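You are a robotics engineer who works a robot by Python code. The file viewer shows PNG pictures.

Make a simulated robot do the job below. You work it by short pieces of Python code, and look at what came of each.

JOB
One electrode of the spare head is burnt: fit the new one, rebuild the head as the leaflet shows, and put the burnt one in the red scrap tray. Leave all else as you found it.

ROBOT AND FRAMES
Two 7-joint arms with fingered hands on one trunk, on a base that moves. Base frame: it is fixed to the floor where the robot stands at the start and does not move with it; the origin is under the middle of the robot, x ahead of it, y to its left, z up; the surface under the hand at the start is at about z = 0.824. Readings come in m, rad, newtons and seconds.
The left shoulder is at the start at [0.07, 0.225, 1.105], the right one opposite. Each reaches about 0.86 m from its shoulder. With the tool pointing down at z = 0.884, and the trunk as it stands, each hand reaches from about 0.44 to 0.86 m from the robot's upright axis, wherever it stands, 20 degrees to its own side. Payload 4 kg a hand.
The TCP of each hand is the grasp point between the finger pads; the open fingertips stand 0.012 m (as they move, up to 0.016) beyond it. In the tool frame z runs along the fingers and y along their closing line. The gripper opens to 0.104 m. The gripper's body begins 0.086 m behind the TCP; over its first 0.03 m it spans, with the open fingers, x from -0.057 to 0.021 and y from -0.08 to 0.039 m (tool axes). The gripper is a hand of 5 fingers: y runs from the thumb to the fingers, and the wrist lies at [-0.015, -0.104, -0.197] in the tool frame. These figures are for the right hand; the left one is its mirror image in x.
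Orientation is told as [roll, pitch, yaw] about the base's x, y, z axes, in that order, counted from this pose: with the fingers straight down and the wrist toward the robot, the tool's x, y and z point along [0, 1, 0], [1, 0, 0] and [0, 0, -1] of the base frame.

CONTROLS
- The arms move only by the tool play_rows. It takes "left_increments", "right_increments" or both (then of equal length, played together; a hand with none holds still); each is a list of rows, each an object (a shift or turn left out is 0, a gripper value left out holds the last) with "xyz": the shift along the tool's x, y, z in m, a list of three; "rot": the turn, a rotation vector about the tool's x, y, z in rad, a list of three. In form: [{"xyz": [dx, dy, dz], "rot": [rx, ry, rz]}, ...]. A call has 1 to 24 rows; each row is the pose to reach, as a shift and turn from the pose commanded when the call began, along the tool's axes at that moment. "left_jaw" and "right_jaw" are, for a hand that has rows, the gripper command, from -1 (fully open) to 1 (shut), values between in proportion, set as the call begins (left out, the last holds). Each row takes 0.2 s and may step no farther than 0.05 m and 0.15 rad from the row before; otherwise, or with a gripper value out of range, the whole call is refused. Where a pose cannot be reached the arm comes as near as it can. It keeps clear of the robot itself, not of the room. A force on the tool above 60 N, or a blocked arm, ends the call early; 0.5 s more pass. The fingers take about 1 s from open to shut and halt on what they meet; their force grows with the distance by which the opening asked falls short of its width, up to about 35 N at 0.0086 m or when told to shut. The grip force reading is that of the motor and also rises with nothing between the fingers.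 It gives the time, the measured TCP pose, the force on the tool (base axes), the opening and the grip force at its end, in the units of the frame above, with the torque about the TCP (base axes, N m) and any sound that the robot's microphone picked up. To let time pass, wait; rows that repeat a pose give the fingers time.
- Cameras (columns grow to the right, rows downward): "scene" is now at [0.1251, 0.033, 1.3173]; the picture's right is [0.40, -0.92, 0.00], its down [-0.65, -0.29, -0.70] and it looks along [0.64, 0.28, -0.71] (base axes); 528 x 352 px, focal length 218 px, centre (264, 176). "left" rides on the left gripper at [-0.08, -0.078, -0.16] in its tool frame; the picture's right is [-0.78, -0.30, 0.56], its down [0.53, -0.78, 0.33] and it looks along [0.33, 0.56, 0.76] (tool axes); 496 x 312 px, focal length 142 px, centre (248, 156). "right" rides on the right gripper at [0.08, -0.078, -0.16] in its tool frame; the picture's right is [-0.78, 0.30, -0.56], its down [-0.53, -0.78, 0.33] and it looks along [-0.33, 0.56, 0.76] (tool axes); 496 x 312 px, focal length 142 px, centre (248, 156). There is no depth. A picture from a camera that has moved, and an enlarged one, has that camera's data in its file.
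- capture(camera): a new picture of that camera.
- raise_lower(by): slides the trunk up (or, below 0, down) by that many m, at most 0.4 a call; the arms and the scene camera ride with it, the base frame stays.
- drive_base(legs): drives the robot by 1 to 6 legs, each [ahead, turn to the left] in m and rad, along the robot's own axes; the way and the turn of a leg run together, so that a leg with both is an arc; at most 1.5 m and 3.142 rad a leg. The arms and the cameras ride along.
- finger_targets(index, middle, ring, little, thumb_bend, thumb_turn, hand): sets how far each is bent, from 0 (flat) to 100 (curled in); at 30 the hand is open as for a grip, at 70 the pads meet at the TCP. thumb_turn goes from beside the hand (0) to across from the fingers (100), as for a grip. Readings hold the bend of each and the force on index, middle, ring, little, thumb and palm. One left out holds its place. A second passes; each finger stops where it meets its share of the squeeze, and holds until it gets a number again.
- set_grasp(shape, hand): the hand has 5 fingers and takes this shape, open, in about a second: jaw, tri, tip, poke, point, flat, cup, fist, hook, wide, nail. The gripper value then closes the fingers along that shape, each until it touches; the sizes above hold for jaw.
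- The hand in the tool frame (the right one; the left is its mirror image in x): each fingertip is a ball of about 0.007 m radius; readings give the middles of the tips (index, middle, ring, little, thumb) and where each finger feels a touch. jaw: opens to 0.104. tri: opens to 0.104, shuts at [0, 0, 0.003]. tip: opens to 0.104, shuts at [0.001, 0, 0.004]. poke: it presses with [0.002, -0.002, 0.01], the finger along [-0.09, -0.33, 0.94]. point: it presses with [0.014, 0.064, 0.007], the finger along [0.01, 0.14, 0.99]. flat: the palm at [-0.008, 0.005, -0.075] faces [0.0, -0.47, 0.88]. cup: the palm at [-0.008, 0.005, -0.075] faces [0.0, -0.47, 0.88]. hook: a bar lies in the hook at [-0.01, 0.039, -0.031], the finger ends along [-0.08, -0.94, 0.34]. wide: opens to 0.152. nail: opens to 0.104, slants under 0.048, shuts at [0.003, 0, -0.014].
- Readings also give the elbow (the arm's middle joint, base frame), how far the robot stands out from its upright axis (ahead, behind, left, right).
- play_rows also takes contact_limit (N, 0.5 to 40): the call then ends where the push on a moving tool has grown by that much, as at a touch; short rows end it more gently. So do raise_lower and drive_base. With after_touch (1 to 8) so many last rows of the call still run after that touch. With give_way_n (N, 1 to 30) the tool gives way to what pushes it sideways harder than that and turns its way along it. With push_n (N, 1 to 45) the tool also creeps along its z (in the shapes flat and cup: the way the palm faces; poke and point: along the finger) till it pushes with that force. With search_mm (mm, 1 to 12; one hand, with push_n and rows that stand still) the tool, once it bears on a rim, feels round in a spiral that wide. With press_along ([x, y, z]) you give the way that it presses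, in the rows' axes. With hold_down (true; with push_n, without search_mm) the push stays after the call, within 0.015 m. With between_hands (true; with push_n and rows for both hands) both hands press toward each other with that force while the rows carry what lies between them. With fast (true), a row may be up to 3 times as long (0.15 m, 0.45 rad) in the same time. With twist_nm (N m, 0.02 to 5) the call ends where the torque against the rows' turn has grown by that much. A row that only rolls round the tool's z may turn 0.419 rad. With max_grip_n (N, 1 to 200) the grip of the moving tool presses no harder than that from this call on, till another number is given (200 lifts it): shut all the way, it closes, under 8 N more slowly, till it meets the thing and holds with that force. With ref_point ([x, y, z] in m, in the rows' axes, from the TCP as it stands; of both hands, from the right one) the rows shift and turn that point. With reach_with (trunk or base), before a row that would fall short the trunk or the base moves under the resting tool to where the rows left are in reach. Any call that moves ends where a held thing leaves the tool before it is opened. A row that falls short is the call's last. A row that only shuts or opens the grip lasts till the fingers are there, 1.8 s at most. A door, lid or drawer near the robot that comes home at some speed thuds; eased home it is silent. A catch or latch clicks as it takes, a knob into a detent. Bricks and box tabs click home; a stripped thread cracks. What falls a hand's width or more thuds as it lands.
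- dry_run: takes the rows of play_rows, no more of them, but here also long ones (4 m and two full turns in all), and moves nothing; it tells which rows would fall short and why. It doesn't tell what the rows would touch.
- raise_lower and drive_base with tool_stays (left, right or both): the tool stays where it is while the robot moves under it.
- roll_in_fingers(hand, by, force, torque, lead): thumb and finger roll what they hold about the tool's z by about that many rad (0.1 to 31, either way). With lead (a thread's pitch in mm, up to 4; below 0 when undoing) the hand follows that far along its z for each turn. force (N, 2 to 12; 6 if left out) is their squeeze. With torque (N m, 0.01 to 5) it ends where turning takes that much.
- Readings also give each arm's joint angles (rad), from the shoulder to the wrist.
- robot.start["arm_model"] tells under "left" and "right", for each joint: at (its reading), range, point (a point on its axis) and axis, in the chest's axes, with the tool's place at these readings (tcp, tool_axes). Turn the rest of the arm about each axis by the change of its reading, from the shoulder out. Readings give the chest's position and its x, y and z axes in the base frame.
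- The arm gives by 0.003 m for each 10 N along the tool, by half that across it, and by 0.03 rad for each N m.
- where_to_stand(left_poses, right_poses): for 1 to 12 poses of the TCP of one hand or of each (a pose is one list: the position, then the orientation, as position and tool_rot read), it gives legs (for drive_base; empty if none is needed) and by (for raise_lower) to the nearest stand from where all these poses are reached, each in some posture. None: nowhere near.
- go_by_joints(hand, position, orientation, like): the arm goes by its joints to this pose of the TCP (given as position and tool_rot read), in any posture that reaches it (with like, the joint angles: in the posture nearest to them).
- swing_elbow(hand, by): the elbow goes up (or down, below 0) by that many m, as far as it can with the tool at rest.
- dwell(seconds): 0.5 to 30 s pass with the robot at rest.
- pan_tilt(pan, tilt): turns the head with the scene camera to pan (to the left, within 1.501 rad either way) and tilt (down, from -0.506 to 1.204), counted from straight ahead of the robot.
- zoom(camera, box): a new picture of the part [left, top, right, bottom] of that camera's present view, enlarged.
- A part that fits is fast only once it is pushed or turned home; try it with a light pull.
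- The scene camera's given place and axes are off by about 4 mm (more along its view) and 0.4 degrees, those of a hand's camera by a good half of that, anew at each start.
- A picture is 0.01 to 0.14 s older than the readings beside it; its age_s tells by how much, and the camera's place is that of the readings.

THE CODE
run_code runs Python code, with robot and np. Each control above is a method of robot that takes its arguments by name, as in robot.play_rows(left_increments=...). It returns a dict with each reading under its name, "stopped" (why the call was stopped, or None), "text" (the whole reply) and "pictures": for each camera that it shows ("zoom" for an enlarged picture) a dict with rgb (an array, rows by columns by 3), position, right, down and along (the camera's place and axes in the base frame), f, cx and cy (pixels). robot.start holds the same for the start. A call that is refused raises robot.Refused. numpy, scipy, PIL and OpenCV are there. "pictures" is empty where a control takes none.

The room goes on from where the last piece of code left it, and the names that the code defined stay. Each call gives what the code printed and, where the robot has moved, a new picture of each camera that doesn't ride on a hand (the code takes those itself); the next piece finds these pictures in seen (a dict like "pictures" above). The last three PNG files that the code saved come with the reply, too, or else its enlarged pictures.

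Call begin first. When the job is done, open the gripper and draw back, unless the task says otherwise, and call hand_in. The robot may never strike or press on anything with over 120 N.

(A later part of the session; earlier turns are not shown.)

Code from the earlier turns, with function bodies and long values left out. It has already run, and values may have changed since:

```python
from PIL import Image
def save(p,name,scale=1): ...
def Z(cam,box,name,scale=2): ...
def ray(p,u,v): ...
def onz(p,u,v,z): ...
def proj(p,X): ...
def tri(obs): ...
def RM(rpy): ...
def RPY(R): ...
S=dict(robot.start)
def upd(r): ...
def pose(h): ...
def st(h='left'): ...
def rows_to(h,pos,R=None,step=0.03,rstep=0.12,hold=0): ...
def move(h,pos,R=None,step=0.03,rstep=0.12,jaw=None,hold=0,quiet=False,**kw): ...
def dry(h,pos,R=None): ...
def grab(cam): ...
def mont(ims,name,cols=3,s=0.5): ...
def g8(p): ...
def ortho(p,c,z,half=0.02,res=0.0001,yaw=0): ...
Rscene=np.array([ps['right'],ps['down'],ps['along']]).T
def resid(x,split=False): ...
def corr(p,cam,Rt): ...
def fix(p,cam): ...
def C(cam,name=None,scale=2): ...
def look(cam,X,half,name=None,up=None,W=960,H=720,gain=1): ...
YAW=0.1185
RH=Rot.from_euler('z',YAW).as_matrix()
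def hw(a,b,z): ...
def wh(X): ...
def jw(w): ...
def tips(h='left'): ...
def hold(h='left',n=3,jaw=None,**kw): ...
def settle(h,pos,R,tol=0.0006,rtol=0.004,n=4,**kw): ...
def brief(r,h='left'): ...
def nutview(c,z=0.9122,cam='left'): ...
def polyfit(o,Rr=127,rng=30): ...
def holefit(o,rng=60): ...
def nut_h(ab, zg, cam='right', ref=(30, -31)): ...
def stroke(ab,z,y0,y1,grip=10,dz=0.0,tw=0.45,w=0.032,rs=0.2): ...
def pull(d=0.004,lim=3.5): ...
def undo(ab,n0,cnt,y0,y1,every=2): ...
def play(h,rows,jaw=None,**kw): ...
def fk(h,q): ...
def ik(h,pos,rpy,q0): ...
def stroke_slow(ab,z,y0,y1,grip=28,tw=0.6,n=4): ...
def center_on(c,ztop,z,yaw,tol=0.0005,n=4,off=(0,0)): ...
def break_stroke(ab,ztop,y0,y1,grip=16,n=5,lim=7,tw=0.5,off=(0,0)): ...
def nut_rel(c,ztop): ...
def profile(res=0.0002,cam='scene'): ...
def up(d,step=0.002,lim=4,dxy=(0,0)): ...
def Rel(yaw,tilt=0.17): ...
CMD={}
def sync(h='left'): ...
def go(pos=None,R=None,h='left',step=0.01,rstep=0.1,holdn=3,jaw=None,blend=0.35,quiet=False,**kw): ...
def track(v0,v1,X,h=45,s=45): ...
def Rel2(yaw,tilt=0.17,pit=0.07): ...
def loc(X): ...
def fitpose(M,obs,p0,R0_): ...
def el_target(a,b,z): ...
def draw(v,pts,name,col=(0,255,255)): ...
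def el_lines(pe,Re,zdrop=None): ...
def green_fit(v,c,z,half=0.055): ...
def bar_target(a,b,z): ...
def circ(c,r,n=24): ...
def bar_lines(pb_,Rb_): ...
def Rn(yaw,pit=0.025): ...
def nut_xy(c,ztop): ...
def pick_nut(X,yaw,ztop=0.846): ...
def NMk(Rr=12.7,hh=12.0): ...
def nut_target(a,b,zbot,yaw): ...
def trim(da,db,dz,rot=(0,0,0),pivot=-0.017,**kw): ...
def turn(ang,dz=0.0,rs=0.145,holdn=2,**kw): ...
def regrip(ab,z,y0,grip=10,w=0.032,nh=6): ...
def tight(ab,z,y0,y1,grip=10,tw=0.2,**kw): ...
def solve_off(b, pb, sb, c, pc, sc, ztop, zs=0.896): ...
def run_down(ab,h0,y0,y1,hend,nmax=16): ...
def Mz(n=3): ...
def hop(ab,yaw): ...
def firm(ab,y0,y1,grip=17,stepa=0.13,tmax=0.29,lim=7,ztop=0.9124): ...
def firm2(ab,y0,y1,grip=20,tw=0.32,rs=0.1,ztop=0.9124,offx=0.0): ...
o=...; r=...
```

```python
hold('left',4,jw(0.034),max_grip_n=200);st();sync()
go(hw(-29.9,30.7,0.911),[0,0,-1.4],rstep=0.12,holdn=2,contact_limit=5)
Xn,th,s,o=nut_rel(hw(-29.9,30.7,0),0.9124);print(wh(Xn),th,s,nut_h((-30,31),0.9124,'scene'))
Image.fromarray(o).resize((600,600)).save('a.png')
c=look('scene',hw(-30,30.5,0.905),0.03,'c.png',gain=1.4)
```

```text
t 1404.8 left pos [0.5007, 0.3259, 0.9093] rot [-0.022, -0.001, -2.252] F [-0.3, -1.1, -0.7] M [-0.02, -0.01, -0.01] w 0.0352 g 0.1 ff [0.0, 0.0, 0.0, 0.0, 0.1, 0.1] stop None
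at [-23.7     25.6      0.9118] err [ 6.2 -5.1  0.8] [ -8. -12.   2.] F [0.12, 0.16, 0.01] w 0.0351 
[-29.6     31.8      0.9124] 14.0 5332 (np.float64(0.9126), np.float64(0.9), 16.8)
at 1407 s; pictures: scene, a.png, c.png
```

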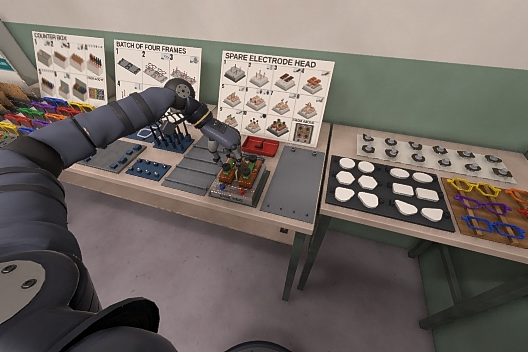

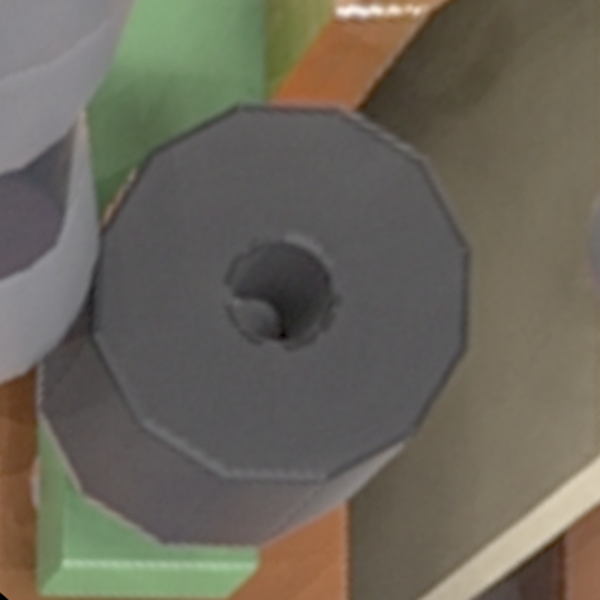

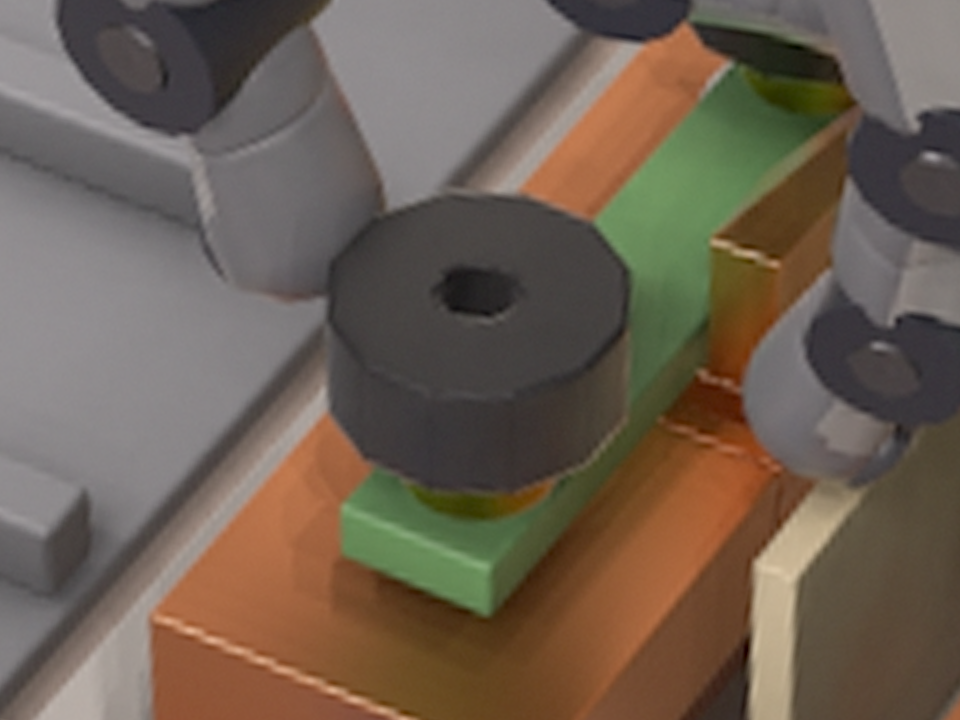

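```python
upd(robot.dwell(seconds=1));sync()
go(hw(-29.9,30.7,0.9105),[0,0,-1.4],step=0.004,holdn=3,contact_limit=5)
r,o=firm2((-29.9,30.7),-1.15,-1.8,tw=0.24,grip=18);brief(r)
hold('left',4,jw(0.034),max_grip_n=200);upd(robot.dwell(seconds=1));sync()
Xn,th,s,o=nut_rel(hw(-29.9,30.7,0),0.9124);print(wh(Xn),th,s,wh(pose('left')[0]))
```

```text
at [-29.5     31.8      0.9109] err [0.4 1.1 0.4] [-2. -8.  4.] F [-0.17, 0.07, 0.05] w 0.0343 
centred [-0.2  1.3] facet 12.0 -> 11.0 yaw -1.651 Mz 0.24 Ftool [ 1.8 -0.6  0.2] w 0.0205 tipx 0.0009 -0.0066 stopped in row 7 (left hand): the torque grew by the amount asked; the commanded pose is n
time: 1418.2
left_position: [0.5105, 0.3203, 0.9102]
left_tool_rot: [0.008, -0.005, -1.651]
left_wrist_force: [1.8, 0.5, -0.2]
left_moment: [-0.02, -0.01, 0.24]
left_gripper_width: 0.0205
left_grip_force: 17.9
left_finger forces: [17.2, 0.0, 0.1, 0.0, 18.1, 0.0]
left_fingertips: [[0.0009, 0.0171, 0.0034], [0.0079, -0.0017, -0.0592], [0.0247, -0.0036, -0.0658], [0.0369, -0.0063, -0.0705], [-0.0066, -0.0145, 0.0023]]
left_touch: [[-0.0011, 0.013, 0.0041], -, -, -, [-0.0043, -0.011, 0.0031]]
left joints allow a turn about the tool's z of: [1.92, -3.84]
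stopped in row 7 (left hand): the torque grew by the amount asked; the commanded pose is now the measured one
[-29.5     32.2      0.9124] 13.0 5168 [-29.1     31.1      0.9084]
at 1422 s; pictures: scene, 1665_zoom.png, 1669_zoom.png, 1673_zoom.png
```

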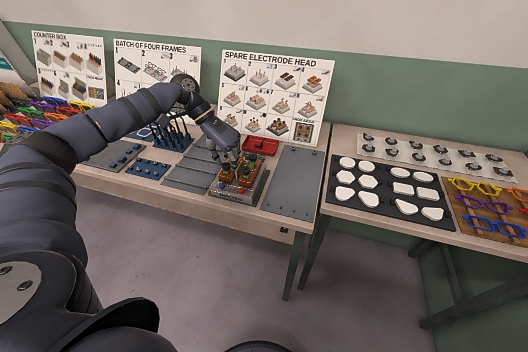

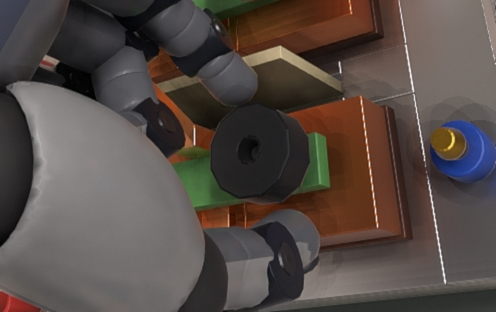

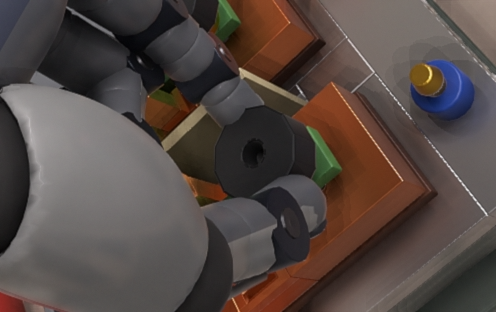

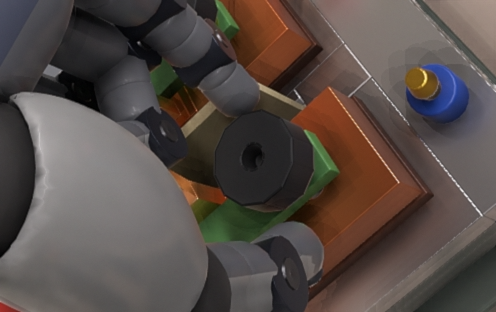

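```python
go(hw(-29.9,30.7,0.9105),[0,0,-1.45],holdn=1,quiet=True,contact_limit=4)
go(hw(-29.9,30.7,0.98),None,step=0.008,holdn=0,contact_limit=4)
go([0.615,0.375,1.0],[0,0,0],step=0.02)
t1=look('left',hw(-10,0,0.89),0.09,'a.png',up=RH@[1,0,0],gain=1.25)
t3=look('scene',hw(0,0,0.885),0.075,'b.png',gain=1.15)
print(nut_h((30,31),0.9124,'scene'),nut_h((-30,31),0.9124,'scene'),nut_h((-30,-31),0.9124,'scene'))
```

```text
at [-27.6     32.4      0.9821] err [2.3 1.7 2.1] [ 3. -4. -5.] F [0.7, 0.8, 0.3] w 0.0356 
at [87.2    73.4     0.9994] err [ 3.4  0.2 -0.6] [ 2. -2. -1.] F [0.12, 0.2, 0.32] w 0.0356 
(np.float64(0.9124), np.float64(0.1), 20.4) (np.float64(0.9124), np.float64(0.6), 18.5) (np.float64(0.9123), np.float64(0.3), 23.2)
at 1430 s; pictures: scene, a.png, b.png
```

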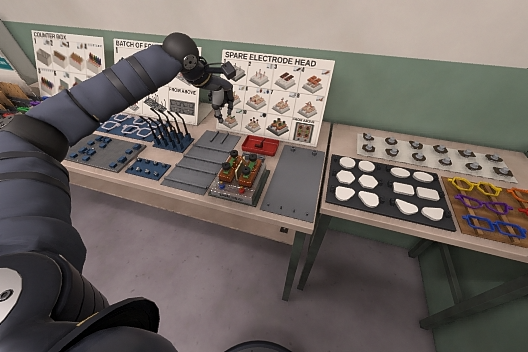

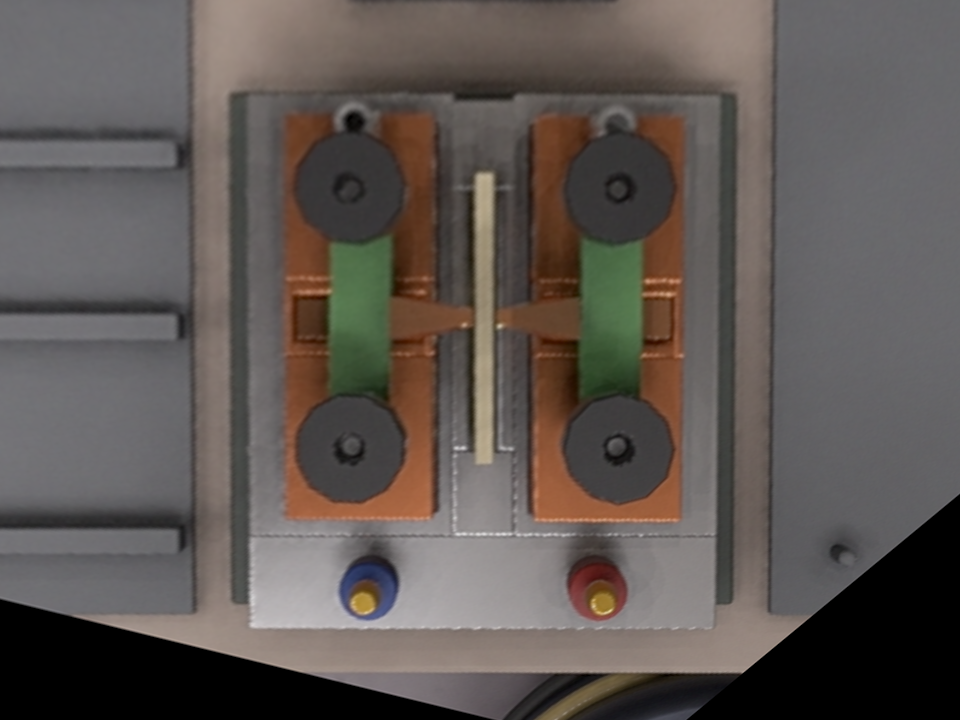

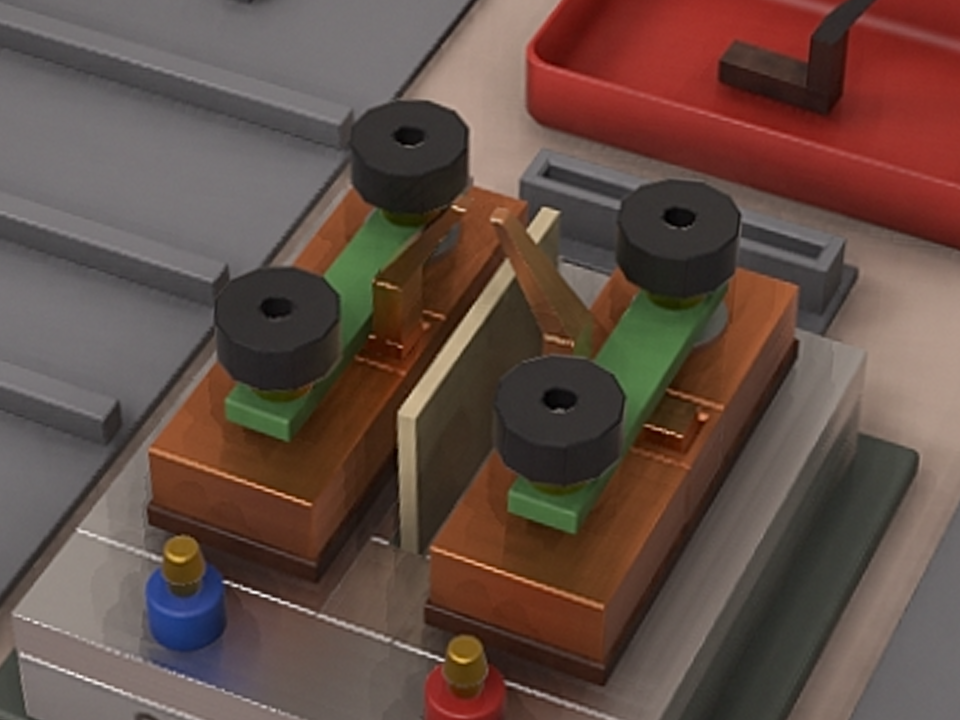

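```python
go([0.55,0.40,1.07],[0,0,0],step=0.025,holdn=0)
print(dry('left',[0.42,0.446,1.07],[0,0,0]).split('\n')[0])
go([0.42,0.446,1.07],[0,0,0],step=0.025)
upd(robot.set_grasp(shape='jaw',hand='left'));hold('left',3,-1);st();st('right')
now=C('scene');p0=corr(robot.start['pictures']['scene'],'scene',Rscene)
def bench(p): return ortho(p,[0.6,0.25],0.83,0.75,0.0015,YAW)[280:660]
Image.fromarray(np.vstack([bench(p0),bench(now)])).resize((1400,1064),Image.LANCZOS).save('a.png')
look('scene',[0.62,0.28,0.85],0.14,'b.png');look('scene',[0.58,0.66,0.85],0.17,'c.png');
```

```text
at [ 22.8  106.7    1.07] err [0.6 0.9 0. ] [ 2. -2. -3.] F [-0.2, 0.8, -0.7] w 0.0356 
every row is in reach
at [-100.3     167.1       1.0722] err [1.2 0.4 2.2] [ 2. -2. -3.] F [-0.34, -0.03, 0.27] w 0.0356 
t 1435.1 left pos [0.4216, 0.4465, 1.0721] rot [0.002, -0.002, -0.003] F [0.4, 0.2, 0.3] M [0.0, -0.01, -0.03] w 0.098 g 0.1 ff [0.1, 0.0, 0.0, 0.1, 0.0, 0.1] stop None
t 1435.1 right pos [0.4596, -0.3021, 1.0992] rot [0.0, -0.001, -0.003] F [-0.9, -0.2, -0.8] M [-0.01, 0.02, 0.01] w 0.1035 g 0.0 ff [0.1, 0.1, 0.1, 0.0, 0.1, 0.0] stop None
at 1435 s; pictures: scene, a.png, b.png, c.png
```

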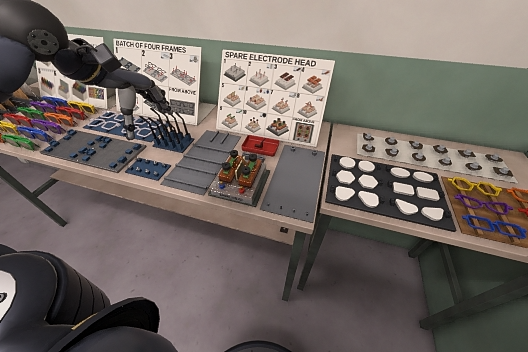

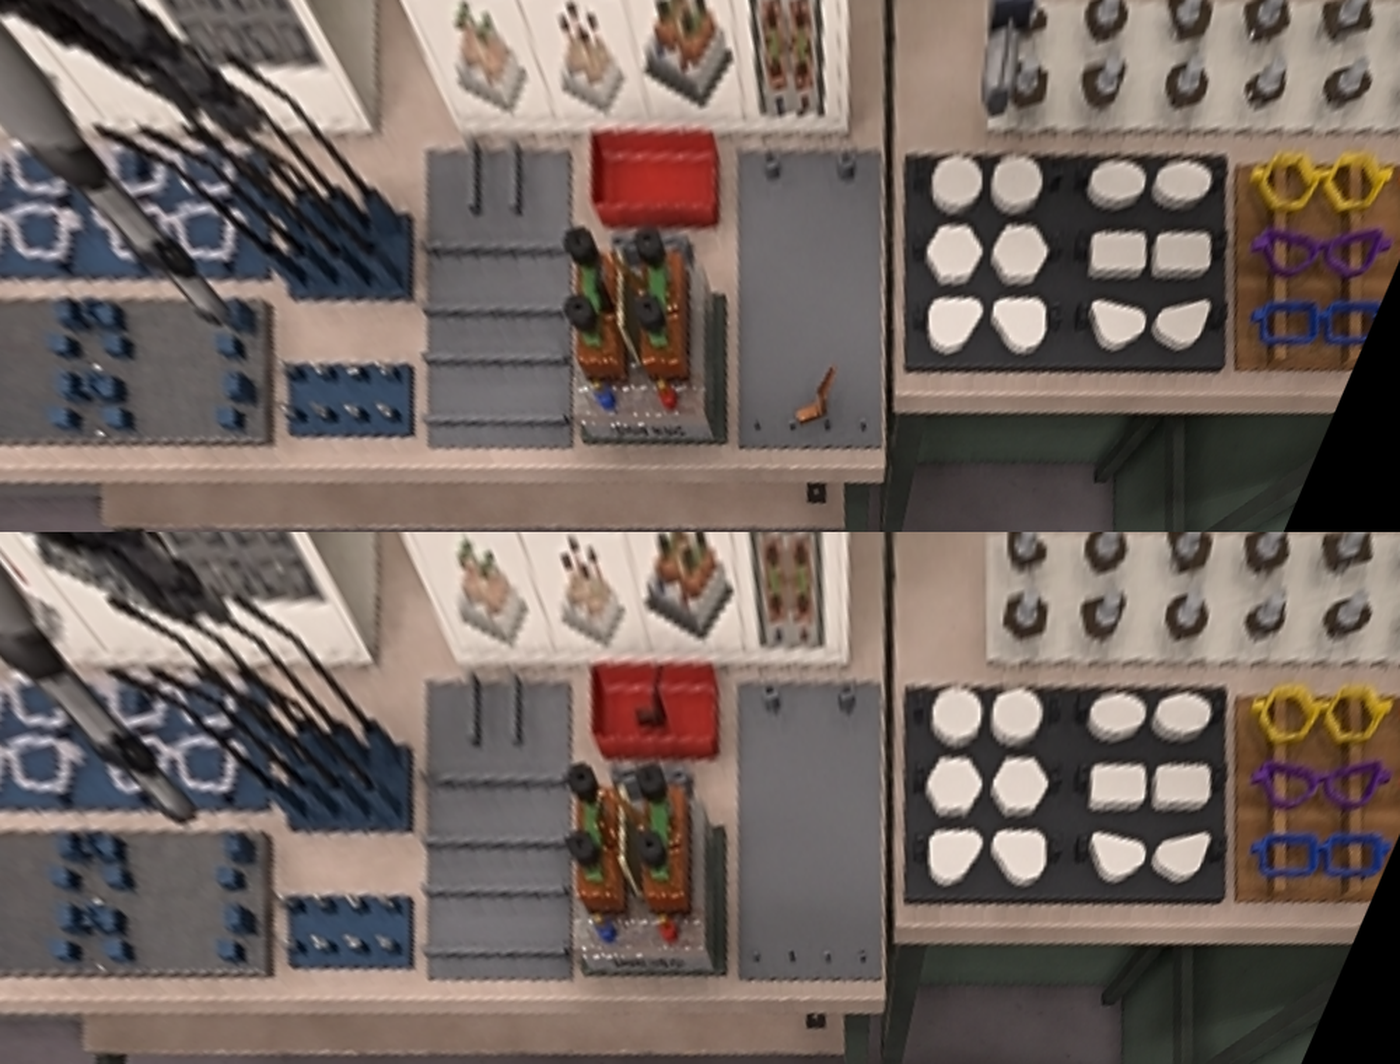

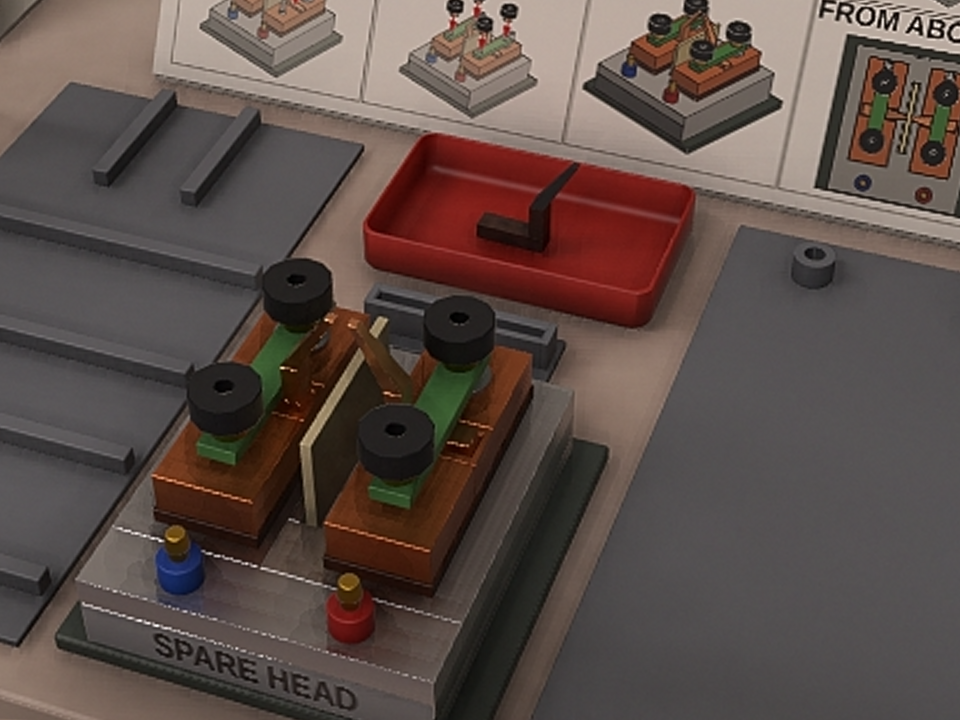

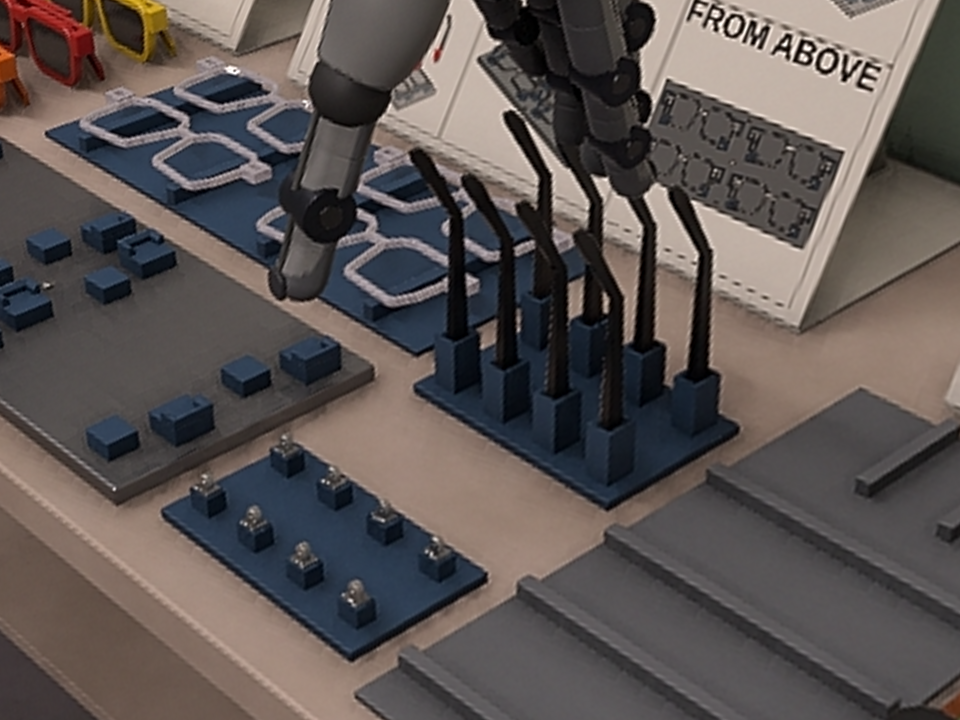

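Request:
hand_in()

```text
Handed in.
```

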